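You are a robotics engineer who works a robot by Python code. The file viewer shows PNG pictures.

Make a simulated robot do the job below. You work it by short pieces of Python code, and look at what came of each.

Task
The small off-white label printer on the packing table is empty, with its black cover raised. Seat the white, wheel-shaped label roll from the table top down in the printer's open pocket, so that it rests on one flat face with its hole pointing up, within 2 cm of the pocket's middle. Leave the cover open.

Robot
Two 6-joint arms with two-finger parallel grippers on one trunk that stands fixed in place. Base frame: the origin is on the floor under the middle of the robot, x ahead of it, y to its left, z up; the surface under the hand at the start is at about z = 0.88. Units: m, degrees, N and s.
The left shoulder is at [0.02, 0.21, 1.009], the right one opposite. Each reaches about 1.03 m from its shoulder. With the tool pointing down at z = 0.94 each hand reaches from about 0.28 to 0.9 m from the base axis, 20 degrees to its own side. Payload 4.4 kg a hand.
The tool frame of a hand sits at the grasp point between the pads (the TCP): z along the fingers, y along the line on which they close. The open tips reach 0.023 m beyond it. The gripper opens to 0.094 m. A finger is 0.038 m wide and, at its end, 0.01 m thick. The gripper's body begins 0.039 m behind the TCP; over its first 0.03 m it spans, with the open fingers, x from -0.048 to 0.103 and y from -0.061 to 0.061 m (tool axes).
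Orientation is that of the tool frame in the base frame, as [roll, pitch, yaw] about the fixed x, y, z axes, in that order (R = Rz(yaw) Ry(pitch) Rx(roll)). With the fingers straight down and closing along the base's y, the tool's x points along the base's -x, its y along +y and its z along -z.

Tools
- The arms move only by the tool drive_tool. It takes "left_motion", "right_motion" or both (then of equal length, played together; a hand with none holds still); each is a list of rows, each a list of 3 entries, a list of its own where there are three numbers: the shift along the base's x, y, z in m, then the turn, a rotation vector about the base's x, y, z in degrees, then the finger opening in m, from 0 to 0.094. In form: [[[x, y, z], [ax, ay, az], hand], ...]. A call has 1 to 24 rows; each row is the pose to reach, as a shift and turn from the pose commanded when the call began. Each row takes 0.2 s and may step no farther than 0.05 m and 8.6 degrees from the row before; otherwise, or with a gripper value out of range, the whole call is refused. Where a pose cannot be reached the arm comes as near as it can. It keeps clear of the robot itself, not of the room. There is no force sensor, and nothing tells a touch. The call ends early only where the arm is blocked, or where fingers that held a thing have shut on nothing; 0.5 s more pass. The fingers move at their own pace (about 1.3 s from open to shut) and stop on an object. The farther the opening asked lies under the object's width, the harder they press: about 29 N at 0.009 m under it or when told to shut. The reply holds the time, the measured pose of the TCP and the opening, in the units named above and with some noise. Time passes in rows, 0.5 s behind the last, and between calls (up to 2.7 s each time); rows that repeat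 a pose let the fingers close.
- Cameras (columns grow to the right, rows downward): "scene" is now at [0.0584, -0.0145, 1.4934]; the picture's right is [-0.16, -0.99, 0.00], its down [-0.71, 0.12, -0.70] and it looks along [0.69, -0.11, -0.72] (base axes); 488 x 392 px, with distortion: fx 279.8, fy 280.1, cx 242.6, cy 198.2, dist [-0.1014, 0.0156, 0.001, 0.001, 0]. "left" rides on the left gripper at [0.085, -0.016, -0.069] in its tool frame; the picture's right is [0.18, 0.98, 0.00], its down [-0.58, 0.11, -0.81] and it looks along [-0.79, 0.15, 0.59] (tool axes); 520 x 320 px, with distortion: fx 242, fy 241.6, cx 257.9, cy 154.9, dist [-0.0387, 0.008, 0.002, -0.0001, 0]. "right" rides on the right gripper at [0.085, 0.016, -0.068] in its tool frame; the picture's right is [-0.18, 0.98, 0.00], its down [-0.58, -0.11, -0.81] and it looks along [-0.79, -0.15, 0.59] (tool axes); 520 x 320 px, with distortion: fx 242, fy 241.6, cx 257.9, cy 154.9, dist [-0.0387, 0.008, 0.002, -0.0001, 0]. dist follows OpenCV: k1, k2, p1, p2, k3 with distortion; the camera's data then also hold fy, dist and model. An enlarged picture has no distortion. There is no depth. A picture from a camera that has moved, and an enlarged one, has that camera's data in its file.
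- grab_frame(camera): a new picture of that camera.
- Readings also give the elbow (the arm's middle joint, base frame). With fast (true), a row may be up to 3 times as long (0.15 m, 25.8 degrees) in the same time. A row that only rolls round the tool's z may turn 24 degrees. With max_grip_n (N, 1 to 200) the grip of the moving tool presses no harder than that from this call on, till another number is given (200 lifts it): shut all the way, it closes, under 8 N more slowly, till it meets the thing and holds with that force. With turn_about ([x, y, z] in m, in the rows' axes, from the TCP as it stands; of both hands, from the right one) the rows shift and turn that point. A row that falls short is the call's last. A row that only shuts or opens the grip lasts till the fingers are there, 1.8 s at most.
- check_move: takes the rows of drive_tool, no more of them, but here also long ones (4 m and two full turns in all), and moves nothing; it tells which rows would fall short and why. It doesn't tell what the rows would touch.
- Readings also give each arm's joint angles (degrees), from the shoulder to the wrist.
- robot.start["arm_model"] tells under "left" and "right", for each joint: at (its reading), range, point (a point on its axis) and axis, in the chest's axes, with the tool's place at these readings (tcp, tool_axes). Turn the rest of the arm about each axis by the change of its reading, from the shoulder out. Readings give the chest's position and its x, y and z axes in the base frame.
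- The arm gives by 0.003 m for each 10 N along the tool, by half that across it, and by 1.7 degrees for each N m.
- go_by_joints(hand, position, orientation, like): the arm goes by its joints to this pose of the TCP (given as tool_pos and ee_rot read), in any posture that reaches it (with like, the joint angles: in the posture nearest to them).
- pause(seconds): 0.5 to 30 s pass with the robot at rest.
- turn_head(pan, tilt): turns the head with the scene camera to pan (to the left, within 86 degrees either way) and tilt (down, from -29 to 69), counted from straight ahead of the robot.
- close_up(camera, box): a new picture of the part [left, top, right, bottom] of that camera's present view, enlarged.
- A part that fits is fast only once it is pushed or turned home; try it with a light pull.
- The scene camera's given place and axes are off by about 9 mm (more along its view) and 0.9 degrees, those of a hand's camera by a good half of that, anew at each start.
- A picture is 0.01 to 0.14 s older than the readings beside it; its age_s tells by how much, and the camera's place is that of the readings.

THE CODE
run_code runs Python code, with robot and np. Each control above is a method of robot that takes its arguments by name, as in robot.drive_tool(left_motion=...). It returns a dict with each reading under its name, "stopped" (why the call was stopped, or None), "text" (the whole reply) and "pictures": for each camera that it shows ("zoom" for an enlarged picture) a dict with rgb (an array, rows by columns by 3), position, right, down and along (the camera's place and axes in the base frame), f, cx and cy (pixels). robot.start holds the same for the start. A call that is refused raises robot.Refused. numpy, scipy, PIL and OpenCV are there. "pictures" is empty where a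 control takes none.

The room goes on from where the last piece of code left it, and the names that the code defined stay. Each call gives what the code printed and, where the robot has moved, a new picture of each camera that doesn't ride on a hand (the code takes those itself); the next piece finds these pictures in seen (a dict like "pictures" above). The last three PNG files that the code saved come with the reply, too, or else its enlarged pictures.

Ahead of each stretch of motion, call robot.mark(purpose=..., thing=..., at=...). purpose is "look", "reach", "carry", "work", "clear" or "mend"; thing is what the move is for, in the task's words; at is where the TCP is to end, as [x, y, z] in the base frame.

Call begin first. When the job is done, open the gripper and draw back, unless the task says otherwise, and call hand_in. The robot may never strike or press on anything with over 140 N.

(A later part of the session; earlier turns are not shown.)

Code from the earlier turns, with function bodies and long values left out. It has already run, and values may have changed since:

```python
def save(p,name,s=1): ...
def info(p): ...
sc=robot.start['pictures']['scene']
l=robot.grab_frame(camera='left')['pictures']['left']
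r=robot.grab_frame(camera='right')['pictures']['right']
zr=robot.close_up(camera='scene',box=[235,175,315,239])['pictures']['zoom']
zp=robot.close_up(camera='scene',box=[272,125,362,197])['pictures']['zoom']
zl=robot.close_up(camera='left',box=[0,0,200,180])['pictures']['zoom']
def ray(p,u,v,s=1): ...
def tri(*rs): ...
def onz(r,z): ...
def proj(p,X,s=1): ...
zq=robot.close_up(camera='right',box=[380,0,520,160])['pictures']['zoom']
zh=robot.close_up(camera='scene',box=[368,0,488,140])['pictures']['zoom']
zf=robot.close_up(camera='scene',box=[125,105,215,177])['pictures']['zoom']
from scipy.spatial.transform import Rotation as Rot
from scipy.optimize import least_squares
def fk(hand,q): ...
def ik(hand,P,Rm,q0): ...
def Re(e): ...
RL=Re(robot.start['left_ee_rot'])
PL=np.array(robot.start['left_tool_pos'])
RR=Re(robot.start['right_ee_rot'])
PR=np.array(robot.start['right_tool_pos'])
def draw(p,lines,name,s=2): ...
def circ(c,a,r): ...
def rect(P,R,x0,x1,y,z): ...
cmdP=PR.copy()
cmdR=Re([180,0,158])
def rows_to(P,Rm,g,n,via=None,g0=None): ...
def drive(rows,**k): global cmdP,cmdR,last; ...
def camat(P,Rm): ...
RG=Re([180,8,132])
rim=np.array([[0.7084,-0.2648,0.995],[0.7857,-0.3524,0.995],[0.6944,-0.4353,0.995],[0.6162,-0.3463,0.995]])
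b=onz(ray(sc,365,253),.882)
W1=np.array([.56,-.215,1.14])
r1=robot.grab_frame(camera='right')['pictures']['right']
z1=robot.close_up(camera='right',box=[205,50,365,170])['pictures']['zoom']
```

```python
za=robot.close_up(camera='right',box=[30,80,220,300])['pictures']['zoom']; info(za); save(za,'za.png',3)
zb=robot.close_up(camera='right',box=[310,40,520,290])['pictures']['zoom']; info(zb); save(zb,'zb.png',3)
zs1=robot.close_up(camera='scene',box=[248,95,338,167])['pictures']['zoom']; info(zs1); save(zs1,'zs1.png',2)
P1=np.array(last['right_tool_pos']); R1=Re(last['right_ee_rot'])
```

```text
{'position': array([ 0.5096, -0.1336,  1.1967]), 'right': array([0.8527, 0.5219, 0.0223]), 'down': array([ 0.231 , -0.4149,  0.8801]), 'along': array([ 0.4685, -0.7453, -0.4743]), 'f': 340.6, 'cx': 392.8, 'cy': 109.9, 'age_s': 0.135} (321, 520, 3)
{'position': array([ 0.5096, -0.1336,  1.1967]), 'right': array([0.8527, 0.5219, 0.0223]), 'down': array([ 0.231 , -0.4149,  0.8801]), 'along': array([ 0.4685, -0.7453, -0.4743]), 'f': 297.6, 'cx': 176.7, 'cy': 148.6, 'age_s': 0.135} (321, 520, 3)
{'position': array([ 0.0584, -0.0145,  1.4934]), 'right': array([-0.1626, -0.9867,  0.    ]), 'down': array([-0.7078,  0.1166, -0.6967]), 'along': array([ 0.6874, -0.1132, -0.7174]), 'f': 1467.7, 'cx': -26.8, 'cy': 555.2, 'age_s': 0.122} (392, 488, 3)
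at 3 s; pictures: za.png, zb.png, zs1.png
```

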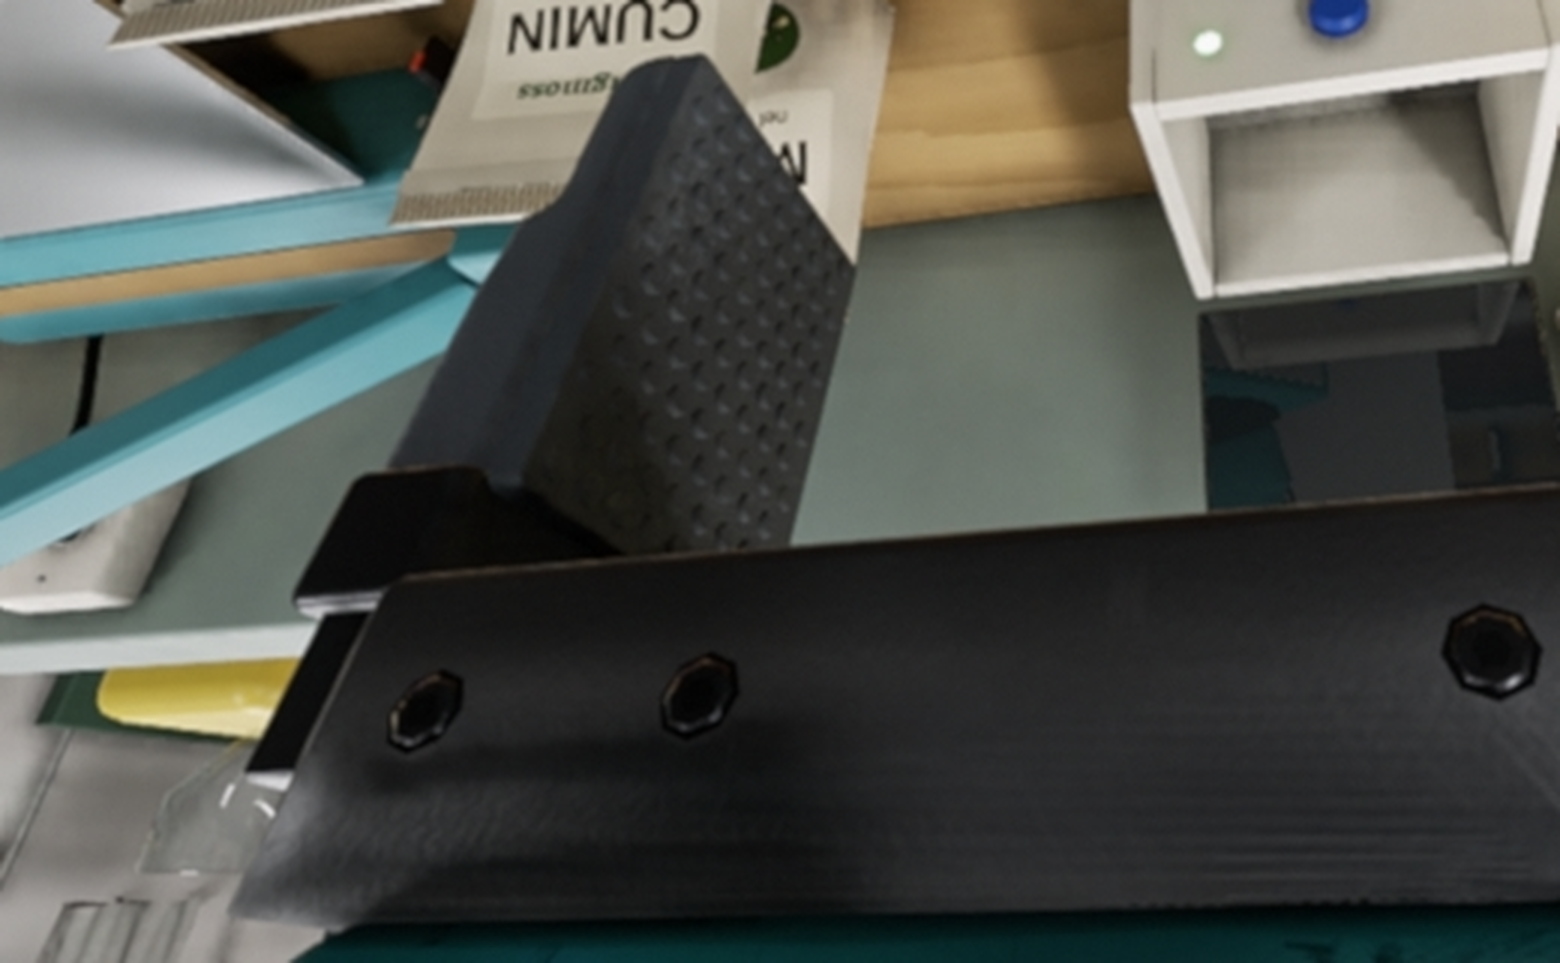

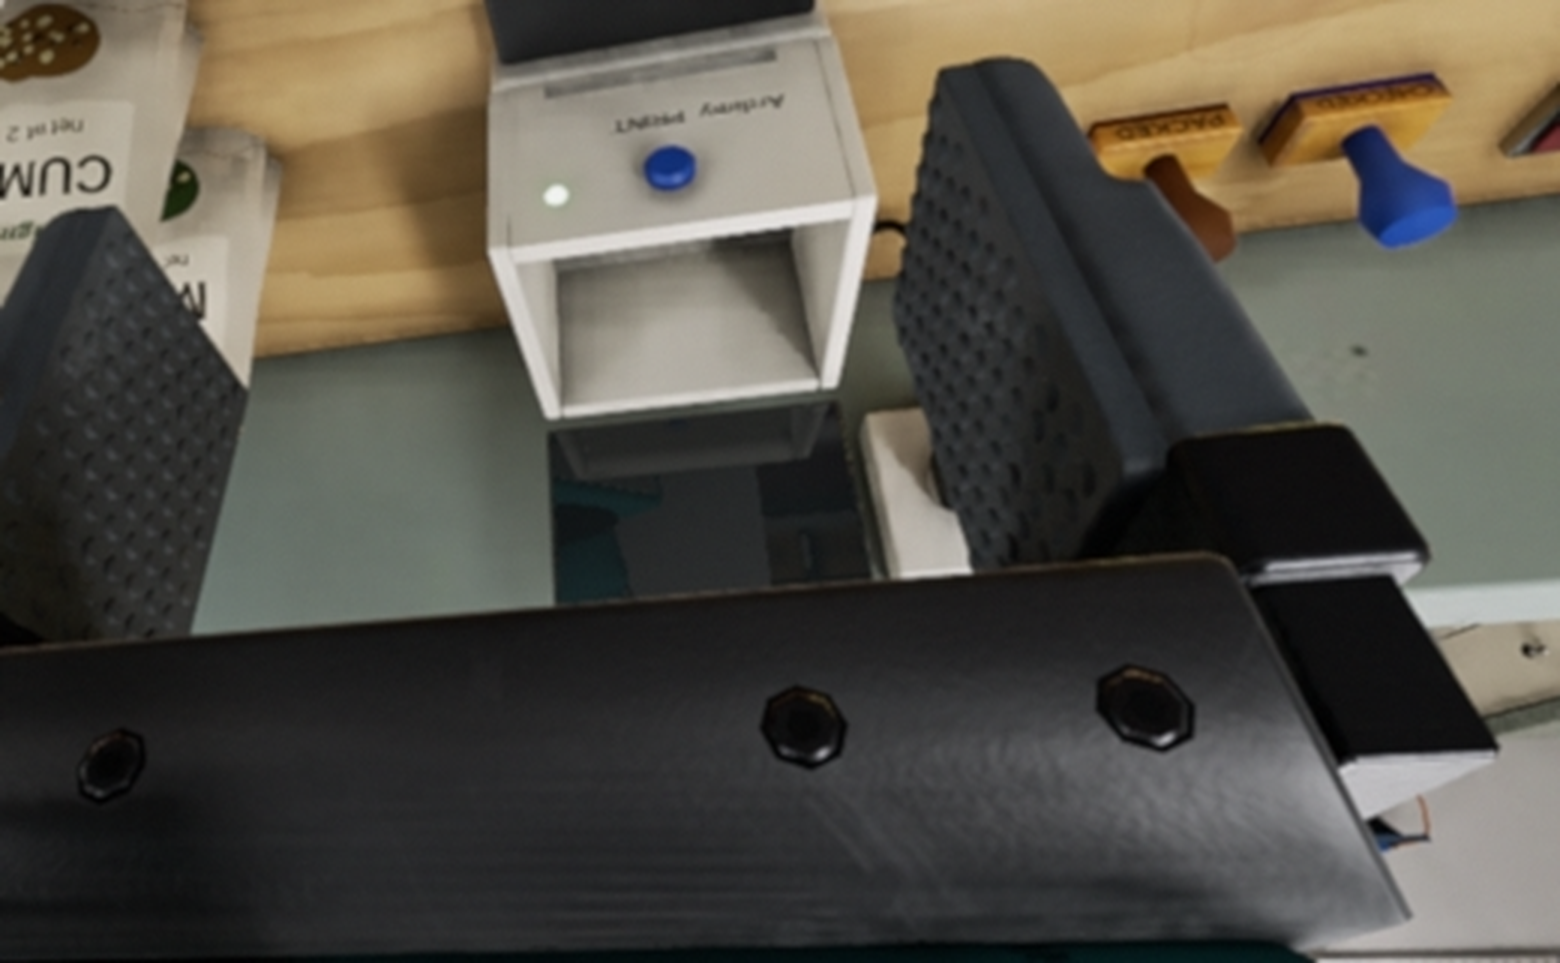

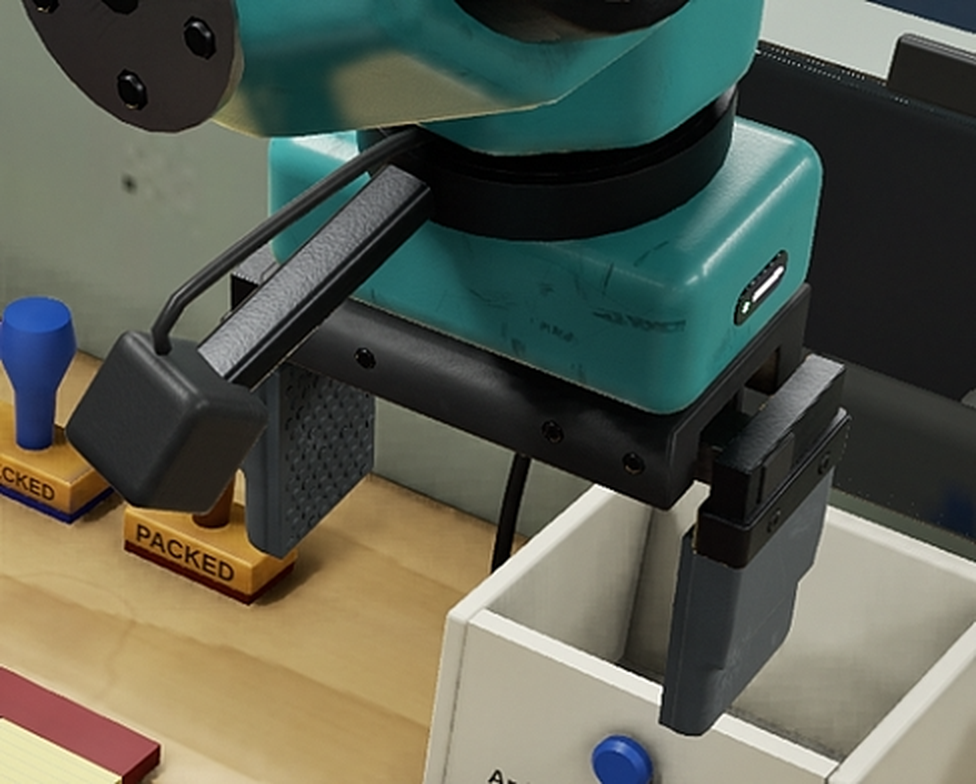

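```python
def corr(p,c):
    q=dict(p); B=np.c_[p['right'],p['down'],p['along']]
    q['position']=p['position']+B@c[3:]; B=B@Rot.from_rotvec(c[:3]).as_matrix()
    q['right'],q['down'],q['along']=B.T; return q
# (cam, picture, scale, u, v, point spec, sigma in shown px)
OB=[]
def T(P,R,k): return ('tool',P,R,k)
for cam,p,s,P,R,L in [('r',za,3,P1,R1,[(425,710,'b-2'),(699,695,'b-1'),(1491,652,'b+1'),(704,55,'f+-'),(856,267,'f--')]),
  ('r',zb,3,P1,R1,[(111,765,'b-1'),(804,727,'b+1'),(1146,707,'b+2'),(940,70,'f++'),(893,305,'f-+')]),
  ('l',l,2,PL,RL,[(204,454,'b-2'),(377,466,'b-1'),(741,486,'b+1'),(865,492,'b+2'),(305,118,'f+-'),(328,243,'f--'),(740,190,'f++'),(672,287,'f-+')]),
  ('s',zs1,2,P1,R1,[(365,358,'b+1'),(552,431,'b-1'),(632,463,'b-2'),(281,558,'f++'),(660,722,'f+-')]),
  ('s',zf,2,PL,RL,[(212,352,'b+2'),(538,394,'b-1'),(634,407,'b-2'),(290,638,'f++'),(748,703,'f+-')]),
  ('s',zh,2,PR,RR,[(714,568,'b+2'),(763,572,'b+1')])]:
    for u,v,k in L: OB.append((cam,p,s,u,v,T(P,R,k),4 if cam=='s' else (2 if k[0]=='b' else 4)))
def add(cam,p,s,L,sig=2.5):
    for u,v,k in L: OB.append((cam,p,s,u,v,('w',k),sig))
add('s',zp,2,[(192,296,'oFL'),(399,118,'oBL'),(781,267,'oBR'),(587,472,'oFR'),(231,289,'iFL'),(410,137,'iBL'),(748,270,'iBR'),(587,441,'iFR'),(369,338,'gBL'),(498,492,'led'),(692,548,'tBR')],3)
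add('s',zr,2,[(422.5,325,'roll'),(840,400,'tray')],3)
add('l',zl,2,[(412,199,'roll'),(171,445,'led'),(77,456,'oFR'),(95,582,'oBR'),(208,174,'tray')])
add('r',zq,2,[(625,267,'oBR'),(903,348,'oBL'),(902,325,'iBL'),(798,211,'gBL'),(523,113,'tBR')],3.5)
add('r',z1,2,[(868,204,'oFL'),(812,478,'oBL'),(397,522,'oBR'),(315,284,'oFR'),(831,236,'iFL'),(785,465,'iBL'),(418,506,'iBR'),(352,303,'iFR'),(747,270,'gBL'),(413,316,'gBR'),(411,205,'led')],3.5)
names=dict(bx=.025,bz=-.05,b1=.025,b2=.042,fx=.018,fz=.023,cx=.706,cy=-.345,yaw=np.radians(42),W=.063,D=.058,w=.055,d=.05,zr=.993,zg=.917,zt=.882,lx=.645,ly=-.335,lz=.968,rx=.58,ry=-.172,rz=.93,tx=.565,ty=-.275,tz=.9)
def unpack(x): return {'s':x[:6],'l':x[6:12],'r':x[12:18]},dict(zip(names,x[18:]))
def pt(m,sp):
    if sp[0]=='tool':
        _,P,R,k=sp; sg=lambda c:1 if c=='+' else -1
        v=[m['bx'],sg(k[1])*m['b'+k[2]],m['bz']] if k[0]=='b' else [sg(k[1])*m['fx'],sg(k[2])*.047,m['fz']]
        return P+R@np.array(v)
    k=sp[1]
    if k in('led','roll','tray'): return np.array([m[k[0]+a] for a in 'xyz'])
    ew=np.array([np.cos(m['yaw']),np.sin(m['yaw']),0]); ed=np.array([ew[1],-ew[0],0])
    W,D=(m['W'],m['D']) if k[0] in 'ot' else (m['w'],m['d'])
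    z={'o':m['zr'],'i':m['zr'],'g':m['zg'],'t':m['zt']}[k[0]]
    return np.array([m['cx'],m['cy'],z])+ew*W*(1 if k[2]=='L' else -1)+ed*D*(1 if k[1]=='B' else -1)
def res(x):
    C,m=unpack(x); o=[]
    for cam,p,s,u,v,sp,sig in OB: o+=list((proj(corr(p,C[cam]),pt(m,sp),s)[0]-[u,v])/sig)
    for k,f in(('s',1),('l',.55),('r',.55)): o+=list(C[k][:3]/np.radians(.7*f))+list(C[k][3:]/(.007*f))
    o+=[(m['fz']-.0225)/.0007,(m['fx']-.0185)/.001]
    return np.array(o)
def solve():
    global C,M
    S=least_squares(res,np.r_[np.zeros(18),list(names.values())],x_scale=.01,loss='soft_l1')
    C,M=unpack(S.x); sd=np.sqrt(np.diag(np.linalg.inv(S.jac.T@S.jac)))
    for k in C: print(k,np.degrees(C[k][:3]),C[k][3:])
    print({k:(round(float(v),4),round(float(e),4)) for (k,v),e in zip(M.items(),sd[18:])},np.degrees(M['yaw']))
    rr=S.fun[:2*len(OB)].reshape(-1,2); print('rms',np.sqrt((rr**2).mean()),[(o[0],o[5][-1],e.round(1).tolist()) for o,e in zip(OB,rr) if abs(e).max()>1.5])
solve()
```

```text
s [ 0.2526 -0.1653  0.1982] [-0.004  -0.0016 -0.0072]
l [-0.0294 -0.1692  0.0236] [-0.0011  0.0005  0.0079]
r [-0.3665 -0.4853 -0.0273] [0.0007 0.0013 0.0089]
{'bx': (0.0256, 0.0006), 'bz': (-0.0477, 0.0008), 'b1': (0.0214, 0.0002), 'b2': (0.0389, 0.0004), 'fx': (0.018, 0.0003), 'fz': (0.0224, 0.0007), 'cx': (0.7181, 0.0007), 'cy': (-0.3545, 0.001), 'yaw': (0.7257, 0.004), 'W': (0.064, 0.0004), 'D': (0.0601, 0.0005), 'w': (0.0566, 0.0004), 'd': (0.0518, 0.0006), 'zr': (0.9884, 0.0013), 'zg': (0.911, 0.0017), 'zt': (0.8795, 0.002), 'lx': (0.647, 0.0014), 'ly': (-0.3348, 0.0016), 'lz': (0.9693, 0.002), 'rx': (0.581, 0.0015), 'ry': (-0.172, 0.0011), 'rz': (0.9296, 0.0022), 'tx': (0.568, 0.0014), 'ty': (-0.2735, 0.0014), 'tz': (0.8989, 0.0022)} 41.577922316022594
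rms 0.5837860316097918 [('r', 'f-+', [-0.7, 1.7]), ('s', 'oFR', [2.3, -0.8]), ('r', 'iBL', [2.3, 0.2]), ('r', 'tBR', [-1.9, -0.2])]
at 3 s; pictures: none, as the robot has not moved
```

```python
robot.mark(purpose='reach',thing='label roll',at=[.581,-.172,.931])
W2=np.array([.578,-.169,.995])
drive(rows_to(W2,RG,.094,7,via=[[.575,-.172,1.08]]))
P2=np.array(last['right_tool_pos']); R2=Re(last['right_ee_rot'])
r2=robot.grab_frame(camera='right')['pictures']['right']; info(r2); save(r2,'r2.png',2)
z2=robot.close_up(camera='right',box=[150,0,380,200])['pictures']['zoom']; info(z2); save(z2,'z2.png',3)
zs2=robot.close_up(camera='scene',box=[220,140,330,228])['pictures']['zoom']; info(zs2); save(zs2,'zs2.png',2)
```

```text
stopped None cmd [ 0.578 -0.169  0.995] is [0.5767, -0.168, 0.9976] [-179.8, 8.2, 131.8] 0.0938 []
{'position': array([ 0.5259, -0.0888,  1.054 ]), 'right': array([0.8531, 0.5213, 0.0222]), 'down': array([ 0.2314, -0.4161,  0.8794]), 'along': array([ 0.4677, -0.745 , -0.4756]), 'f': 242.0, 'cx': 257.9, 'cy': 154.9, 'fy': 241.6, 'dist': array([-0.0387,  0.008 ,  0.002 , -0.0001,  0.    ]), 'model': 'radial', 'age_s': 0.134} (320, 520, 3)
{'position': array([ 0.5259, -0.0888,  1.054 ]), 'right': array([0.8531, 0.5213, 0.0222]), 'down': array([ 0.2314, -0.4161,  0.8794]), 'along': array([ 0.4677, -0.745 , -0.4756]), 'f': 378.6, 'cx': 248.3, 'cy': 249.7, 'age_s': 0.134} (321, 520, 3)
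{'position': array([ 0.0584, -0.0145,  1.4934]), 'right': array([-0.1626, -0.9867,  0.    ]), 'down': array([-0.7078,  0.1166, -0.6967]), 'along': array([ 0.6874, -0.1133, -0.7174]), 'f': 1226.3, 'cx': 99.5, 'cy': 259.2, 'age_s': 0.121} (392, 488, 3)
at 5 s; pictures: scene, r2.png, z2.png, zs2.png
```

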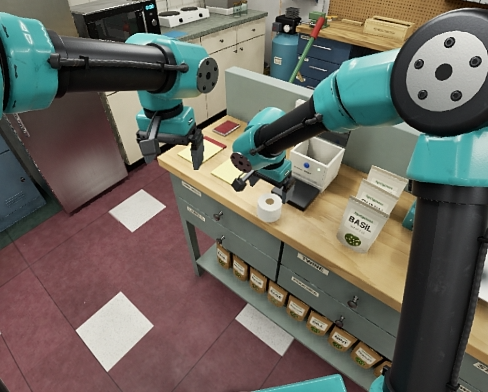

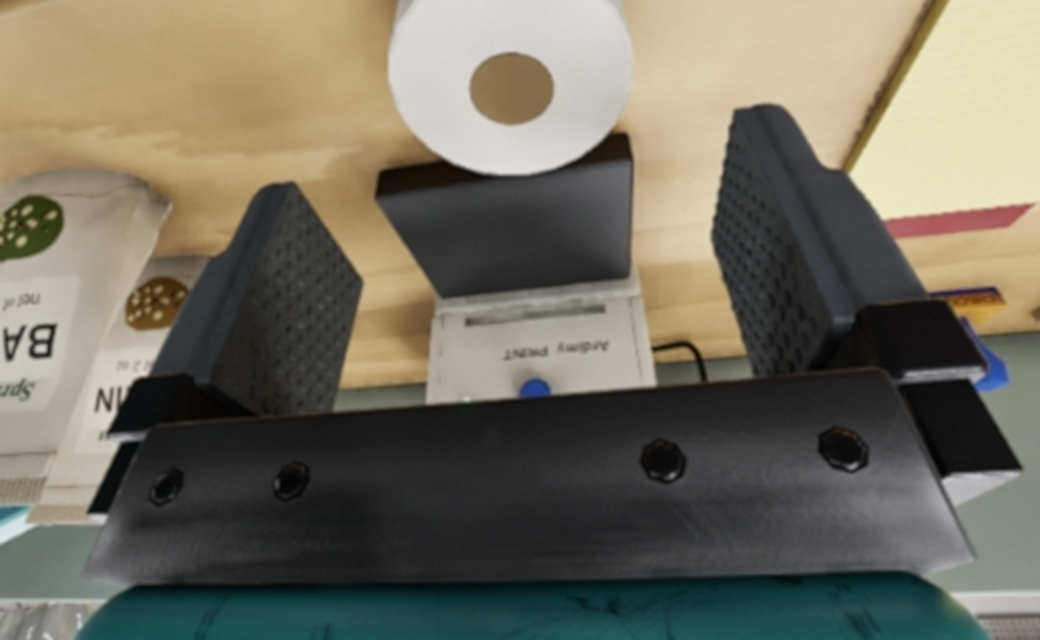

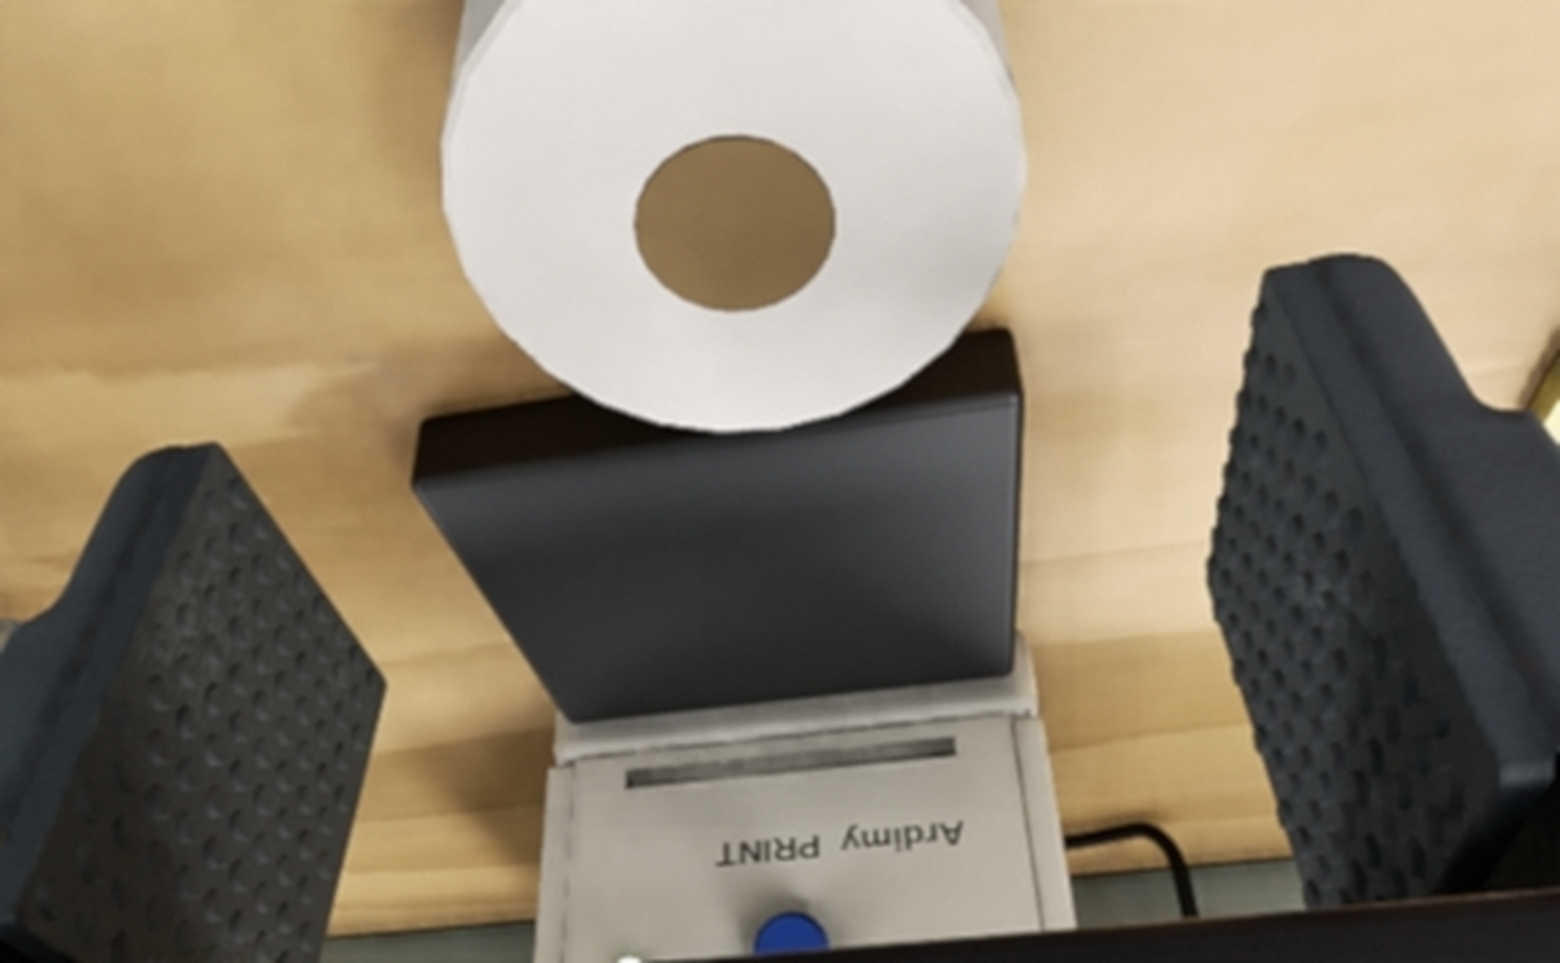

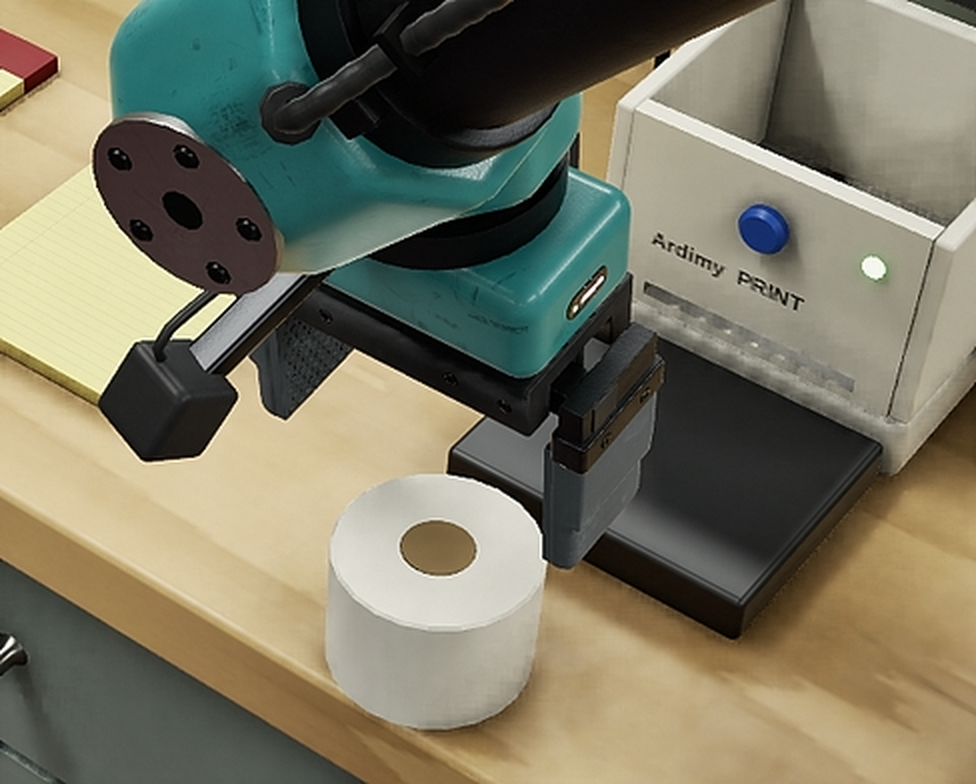

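```python
g=robot.grab_frame(camera='right'); print(g['text']); print(g.keys())
add('r',z2,3,[(736,228,'roll'),(416,485,'tray')],4)
for u,v,k in [(326,316,'b+1'),(450,380,'b-1'),(504,407,'b-2'),(285,419,'f++'),(545,559,'f+-')]: OB.append(('s',zs2,2,u,v,T(P2,R2,k),3))
solve()
zc2=corr(z2,C['r'])
def fitc(P):
    P=np.array(P)[:,:2]; A=np.c_[2*P,np.ones(len(P))]; s=np.linalg.lstsq(A,(P**2).sum(1),rcond=None)[0]; return s[:2],2*np.sqrt(s[2]+s[:2]@s[:2])
print(fitc([onz(ray(zc2,u,v,3),M['rz']) for u,v in [(443,180),(477,295),(575,390),(735,433),(900,387),(990,287),(1025,170)]]))
print(fitc([onz(ray(zc2,u,v,3),M['rz']) for u,v in [(635,222),(736,134),(836,222),(736,311)]]))
zrc=corr(zr,C['s'])
PP=[onz(ray(zrc,u,v,2),M['rz']) for u,v in [(273,322),(572,334),(424,222),(420,436)]]; print(fitc(PP))
for h in (.048,.05): print(h,proj(zrc,PP[3]-[0,0,h],2))
```

```text
taken
dict_keys(['stopped', 'text', 'taken', 'pictures'])
s [ 0.1627 -0.1692  0.1826] [-0.0038 -0.0025 -0.0074]
l [ 0.1713 -0.2035 -0.0649] [-0.0011  0.0008  0.0077]
r [-0.2799 -0.5384 -0.0233] [0.0008 0.0015 0.0088]
{'bx': (0.0253, 0.0005), 'bz': (-0.0478, 0.0008), 'b1': (0.0214, 0.0002), 'b2': (0.0391, 0.0003), 'fx': (0.018, 0.0003), 'fz': (0.0224, 0.0007), 'cx': (0.7178, 0.0007), 'cy': (-0.3545, 0.0009), 'yaw': (0.7256, 0.004), 'W': (0.0642, 0.0004), 'D': (0.0601, 0.0005), 'w': (0.0566, 0.0004), 'd': (0.0518, 0.0006), 'zr': (0.9882, 0.001), 'zg': (0.9106, 0.0014), 'zt': (0.8792, 0.0017), 'lx': (0.6462, 0.0014), 'ly': (-0.3345, 0.0015), 'lz': (0.9696, 0.0018), 'rx': (0.5781, 0.0011), 'ry': (-0.1717, 0.0012), 'rz': (0.9326, 0.0021), 'tx': (0.5662, 0.0009), 'ty': (-0.2728, 0.0012), 'tz': (0.9006, 0.0016)} 41.57329065403596
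rms 0.6420624896377403 [('r', 'f-+', [-0.8, 1.7]), ('s', 'oFR', [2.4, -0.6]), ('l', 'roll', [-2.0, -0.2]), ('r', 'iBL', [2.4, 0.1]), ('r', 'tBR', [-1.9, -0.2]), ('s', 'f+-', [-1.8, -0.5])]
(array([ 0.578 , -0.1724]), np.float64(0.06742292871358556))
(array([ 0.5781, -0.1724]), np.float64(0.023898013387622204))
(array([ 0.5774, -0.171 ]), np.float64(0.06876305904582809))
0.048 [[406.7057 572.7088]]
0.05 [[406.1781 578.1399]]
at 5 s; pictures: none, as the robot has not moved
```

```python
G=np.array([.5775,-.1715,.931])
robot.mark(purpose='reach',thing='label roll',at=G.tolist())
rows=rows_to(G,RG,.086,6,g0=.094)
rows+=[[rows[-1][0],rows[-1][1],.057]]
drive(rows)
P3=np.array(last['right_tool_pos']); R3=Re(last['right_ee_rot'])
r3=robot.grab_frame(camera='right')['pictures']['right']; save(r3,'r3.png',2)
zs3=robot.close_up(camera='scene',box=[220,150,330,238])['pictures']['zoom']; save(zs3,'zs3.png',2)
```

```text
stopped None cmd [ 0.5775 -0.1715  0.931 ] is [0.5758, -0.1704, 0.9321] [-179.8, 8.1, 131.8] 0.0693 []
at 7 s; pictures: scene, r3.png, zs3.png
```

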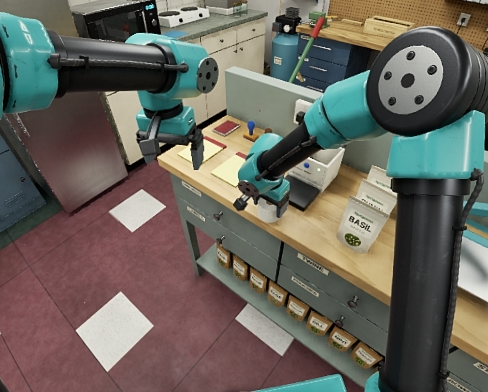

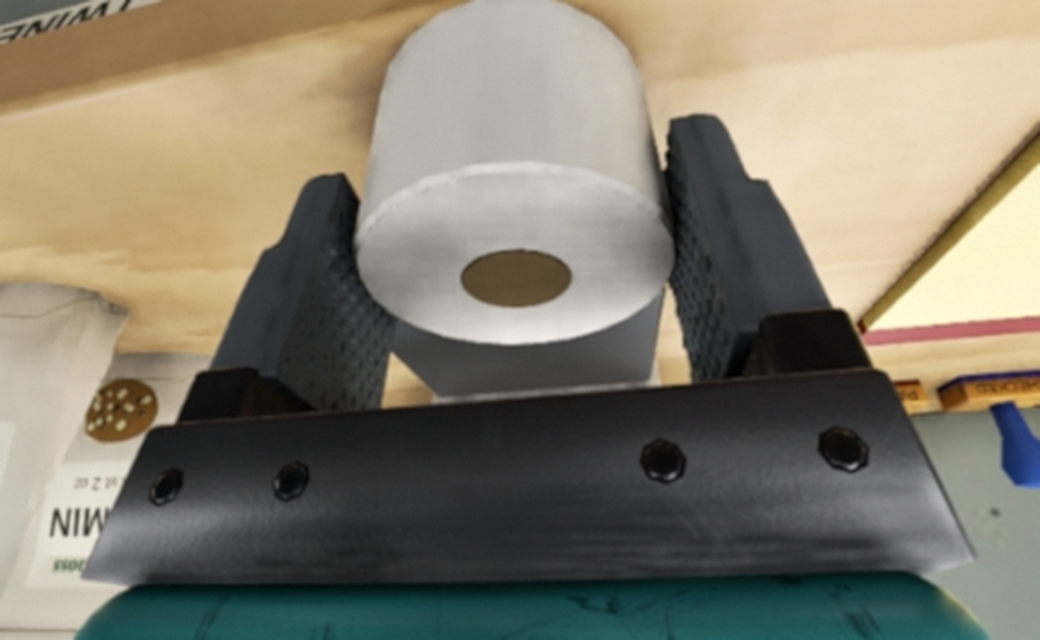

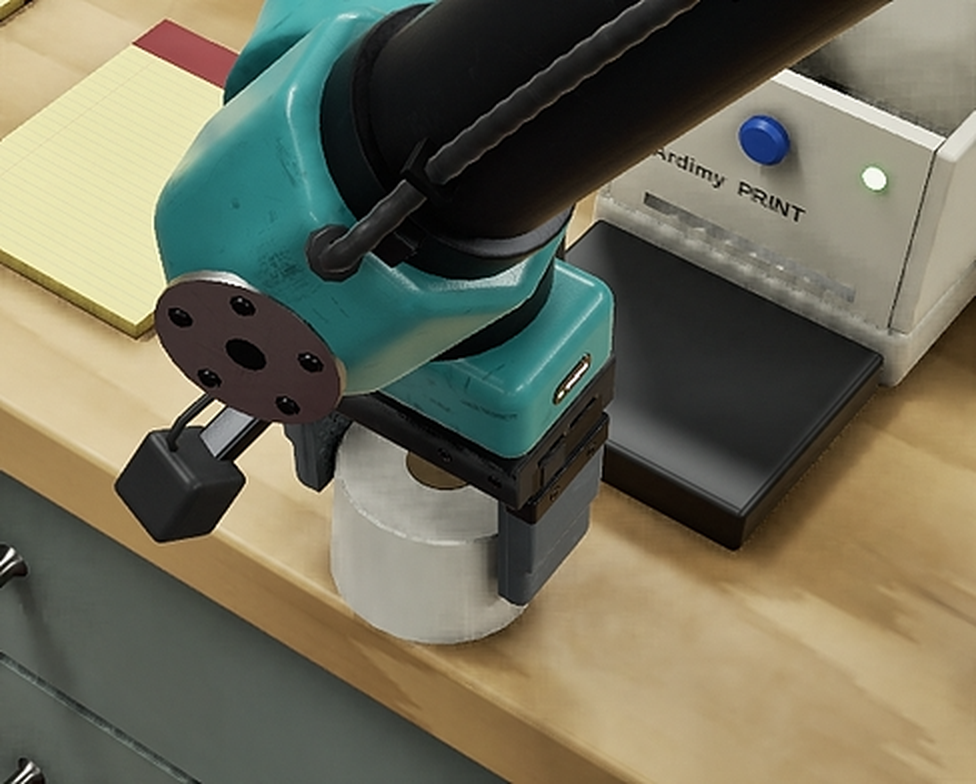

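```python
r3c=corr(r3,C['r'])
for z0 in (.926,.929,.932): print(z0,fitc([onz(ray(r3c,u,v,2),z0) for u,v in [(356,250),(390,311),(516,344),(640,308),(673,250),(520,163)]]),fitc([onz(ray(r3c,u,v,2),z0) for u,v in [(461,279),(516,249),(572,277),(516,307)]]))
W4=np.array([.715,-.351,1.065])
robot.mark(purpose='carry',thing='label roll',at=[.716,-.353,.963])
rows=rows_to(W4,RG,.057,14,via=[[.5775,-.1715,1.07],[.62,-.227,1.095]])
print(np.array([x[0] for x in rows])+cmdP)
drive(rows)
P4=np.array(last['right_tool_pos']); R4=Re(last['right_ee_rot'])
r4=robot.grab_frame(camera='right')['pictures']['right']; save(r4,'r4.png',3)
zs4=robot.close_up(camera='scene',box=[265,100,385,196])['pictures']['zoom']; save(zs4,'zs4.png',2)
```

```text
0.926 (array([ 0.581 , -0.1785]), np.float64(0.07228674671859636)) (array([ 0.5816, -0.1789]), np.float64(0.025810485086256243))
0.929 (array([ 0.5785, -0.1743]), np.float64(0.06863310264598851)) (array([ 0.5791, -0.1747]), np.float64(0.024505926088540894))
0.932 (array([ 0.576 , -0.1702]), np.float64(0.06497945857340588)) (array([ 0.5765, -0.1705]), np.float64(0.023201367090866558))
[[ 0.5775 -0.1715  0.9357]
 [ 0.5778 -0.1718  0.9489]
 [ 0.5788 -0.1732  0.9691]
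 [ 0.5816 -0.1768  0.9946]
 [ 0.5879 -0.1851  1.0229]
 [ 0.6    -0.2008  1.0491]
 [ 0.6178 -0.2241  1.0667]
 [ 0.6381 -0.2506  1.0747]
 [ 0.6581 -0.2768  1.0762]
 [ 0.6764 -0.3007  1.0745]
 [ 0.6921 -0.3211  1.0714]
 [ 0.7043 -0.337   1.0682]
 [ 0.7122 -0.3473  1.0659]
 [ 0.715  -0.351   1.065 ]]
stopped None cmd [ 0.715 -0.351  1.065] is [0.7145, -0.349, 1.0654] [-179.9, 8.0, 132.0] 0.0693 []
at 10 s; pictures: scene, r4.png, zs4.png
```

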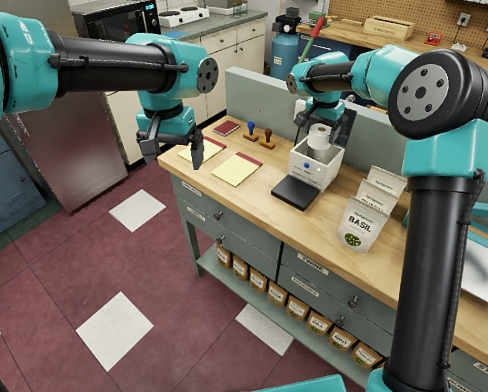

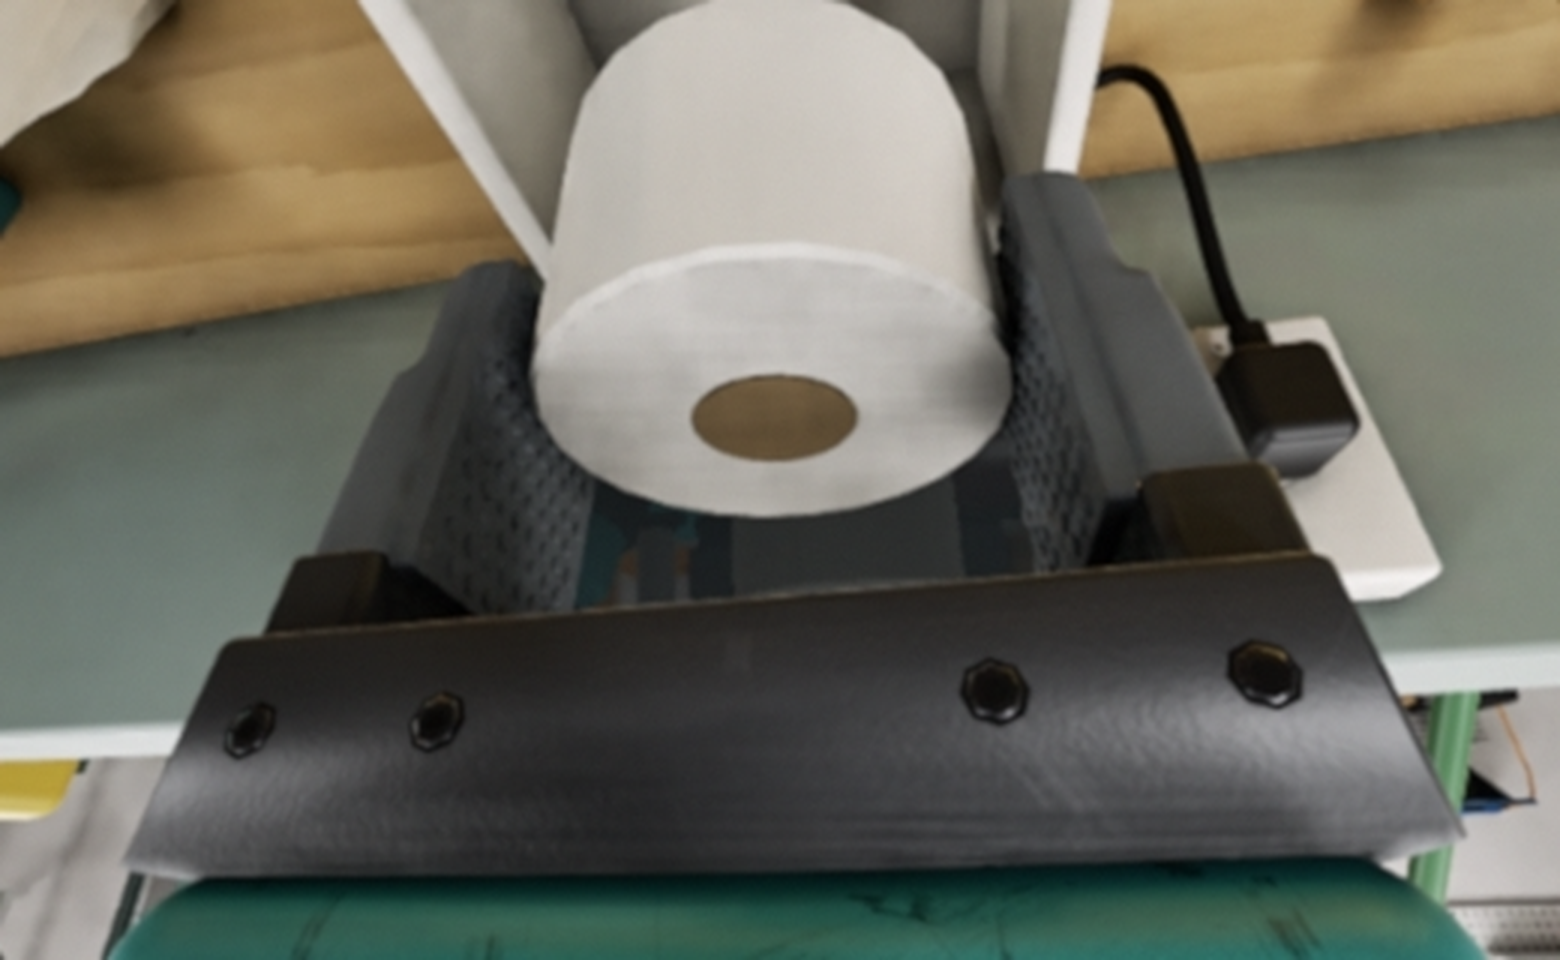

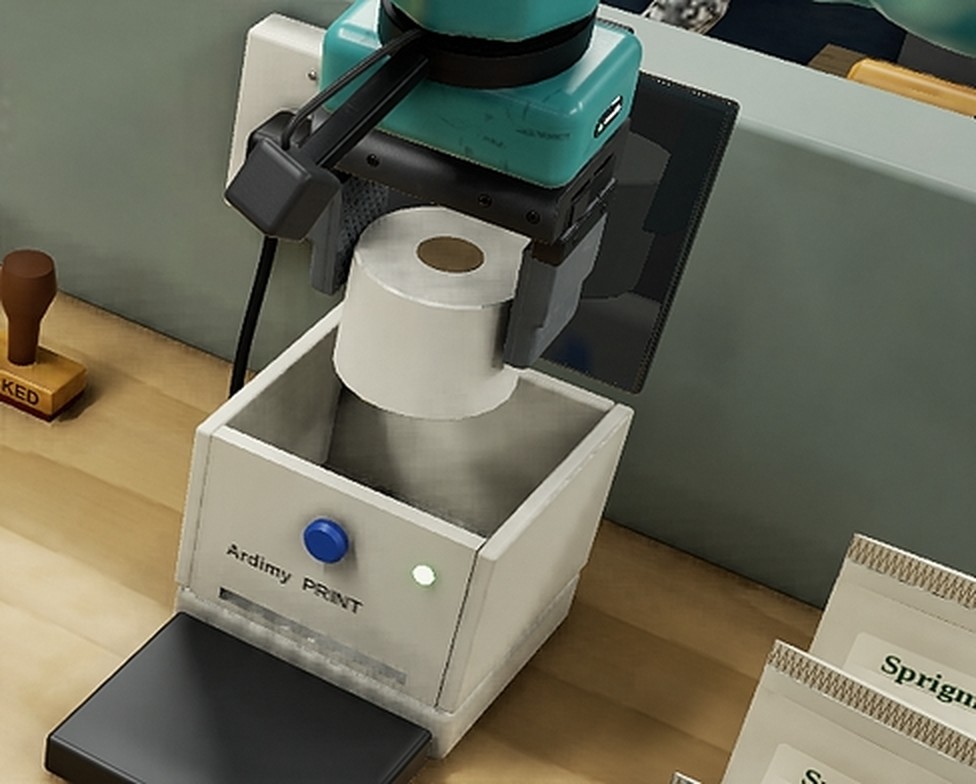

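```python
for u,v,k in [(374,160,'b+1'),(485,201,'b-1'),(533,217,'b-2')]: OB.append(('s',zs4,2,u,v,T(P4,R4,k),3))
solve()
z4=robot.close_up(camera='right',box=[110,0,390,120])['pictures']['zoom']
z4c=corr(z4,C['r']); r4c=corr(r4,C['r'])
def W(k): return pt(M,('w',k))
lines=[([W(a+k) for k in('FL','BL','BR','FR','FL')],c) for a,c in(('o',(255,0,0)),('i',(0,160,0)),('g',(0,0,255)))]
draw(z4c,lines,'o4.png',3)
ew=np.array([np.cos(M['yaw']),np.sin(M['yaw']),0]); ed=np.array([ew[1],-ew[0],0])
for n,(u,v) in dict(oR1=(360,3),oR2=(530,255),iR1=(398,3),iR2=(548,238),iL1=(1072,3),iL2=(1045,165),oL1=(1111,3),oL2=(1078,168)).items():
    X=onz(ray(r4c,u,v,3),M['zr'])-P4; print(n,round(X@ew,4),round(X@ed,4))
c=np.array([M['cx'],M['cy'],0])-P4; print(c@ew,c@ed)
```

```text
s [ 0.1171 -0.2235  0.1567] [-0.0031 -0.003  -0.0076]
l [ 0.192  -0.1812 -0.0625] [-0.0012  0.0008  0.0077]
r [-0.2378 -0.5197 -0.0328] [0.0008 0.0016 0.0088]
{'bx': (0.0252, 0.0005), 'bz': (-0.0478, 0.0008), 'b1': (0.0215, 0.0002), 'b2': (0.0392, 0.0003), 'fx': (0.018, 0.0003), 'fz': (0.0224, 0.0007), 'cx': (0.7177, 0.0006), 'cy': (-0.3542, 0.0008), 'yaw': (0.7261, 0.0039), 'W': (0.0642, 0.0004), 'D': (0.06, 0.0005), 'w': (0.0566, 0.0004), 'd': (0.0517, 0.0005), 'zr': (0.9881, 0.001), 'zg': (0.9105, 0.0014), 'zt': (0.8791, 0.0017), 'lx': (0.6462, 0.0013), 'ly': (-0.3343, 0.0015), 'lz': (0.9696, 0.0018), 'rx': (0.5782, 0.0011), 'ry': (-0.1716, 0.0012), 'rz': (0.9325, 0.0021), 'tx': (0.5662, 0.0009), 'ty': (-0.2727, 0.0012), 'tz': (0.9005, 0.0015)} 41.601227374425314
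rms 0.6354147320493513 [('r', 'f-+', [-0.9, 1.7]), ('s', 'oFR', [2.3, -0.5]), ('l', 'roll', [-2.0, -0.1]), ('r', 'iBL', [2.5, 0.1]), ('r', 'tBR', [-1.9, -0.1]), ('s', 'f+-', [-1.8, -0.5])]
oR1 -0.0679 -0.0276
oR2 -0.0676 0.0357
iR1 -0.0614 -0.0262
iR2 -0.0607 0.0314
iL1 0.0556 -0.0027
iL2 0.0554 0.0332
oL1 0.0625 -0.0014
oL2 0.0628 0.0354
-0.0010587711661973742 0.006050367500356045
at 10 s; pictures: o4.png
```

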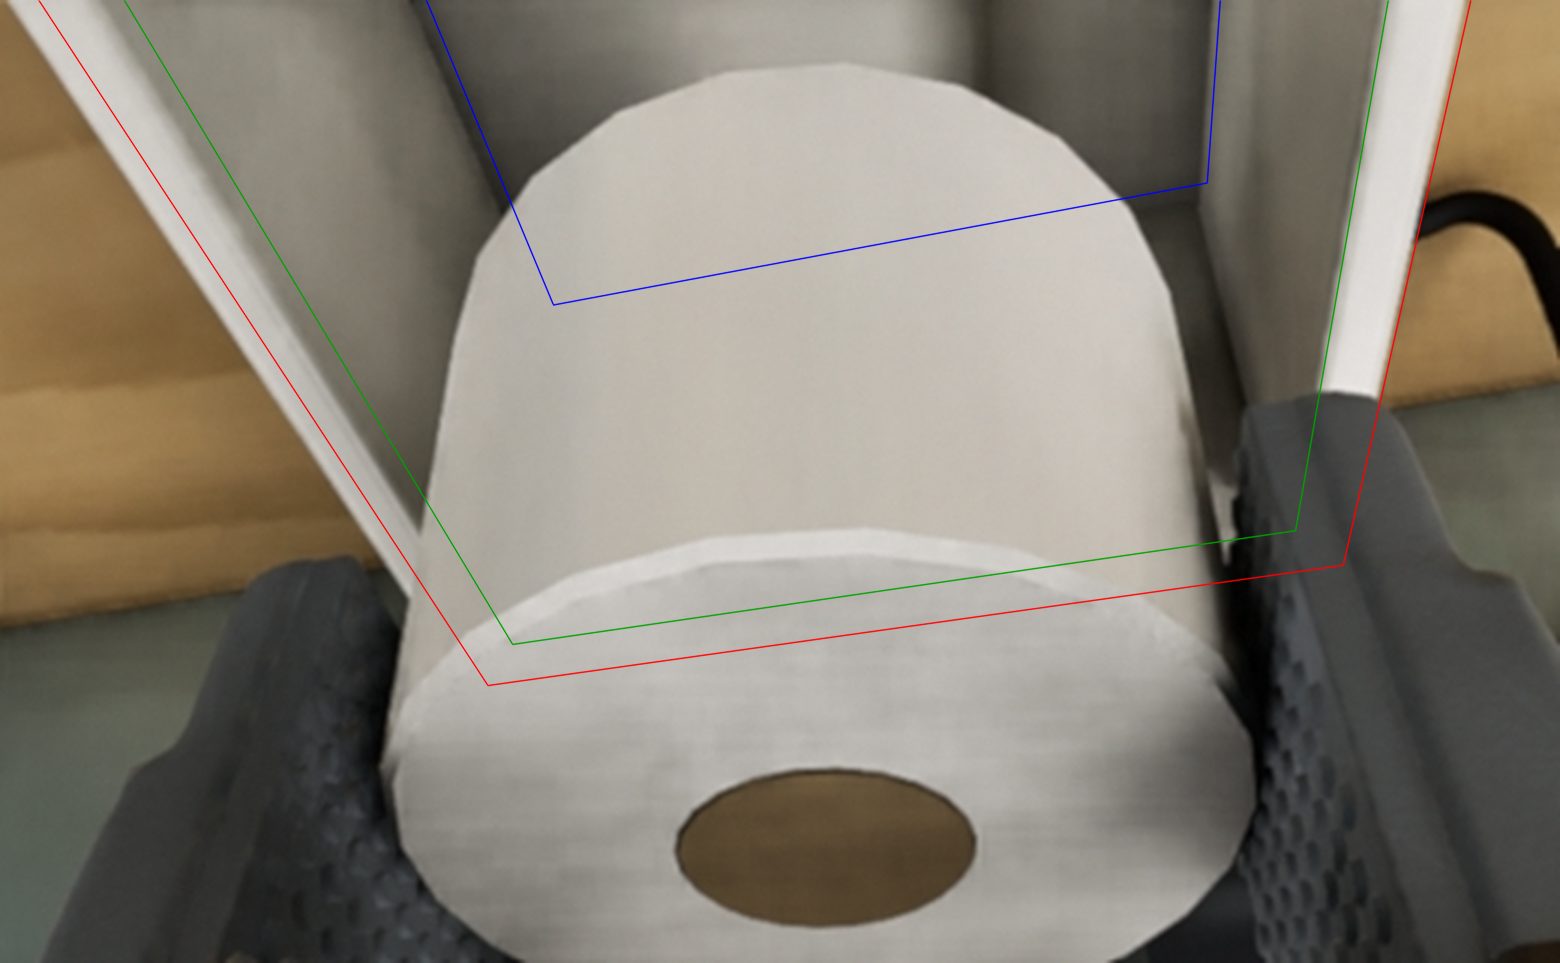

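```python
W5=cmdP-0.002*ew+0.003*ed; W5[2]=.9615
robot.mark(purpose='carry',thing='label roll',at=W5.tolist())
RP=Re([180,8,131.7])
drive(rows_to(W5,RP,.057,10,via=[[W5[0],W5[1],1.05],[W5[0],W5[1],1.03]]))
P5=np.array(last['right_tool_pos']); R5=Re(last['right_ee_rot'])
r5=robot.grab_frame(camera='right')['pictures']['right']; save(r5,'r5.png',3)
zs5=robot.close_up(camera='scene',box=[265,100,385,196])['pictures']['zoom']; save(zs5,'zs5.png',2)
print(r5['position'],r4['position'],r3['position'],last['right_joint angles'])
```

```text
stopped None cmd [ 0.7155 -0.3546  0.9615] is [0.7142, -0.3541, 0.9625] [-179.9, 8.0, 132.0] 0.0693 []
[ 0.6621 -0.2733  1.0189] [ 0.664  -0.2695  1.1225] [ 0.5259 -0.0896  0.9882] [1.3, 40.8, 0.0, 86.9, -34.1, 51.1, 67.3]
at 13 s; pictures: scene, r5.png, zs5.png
```

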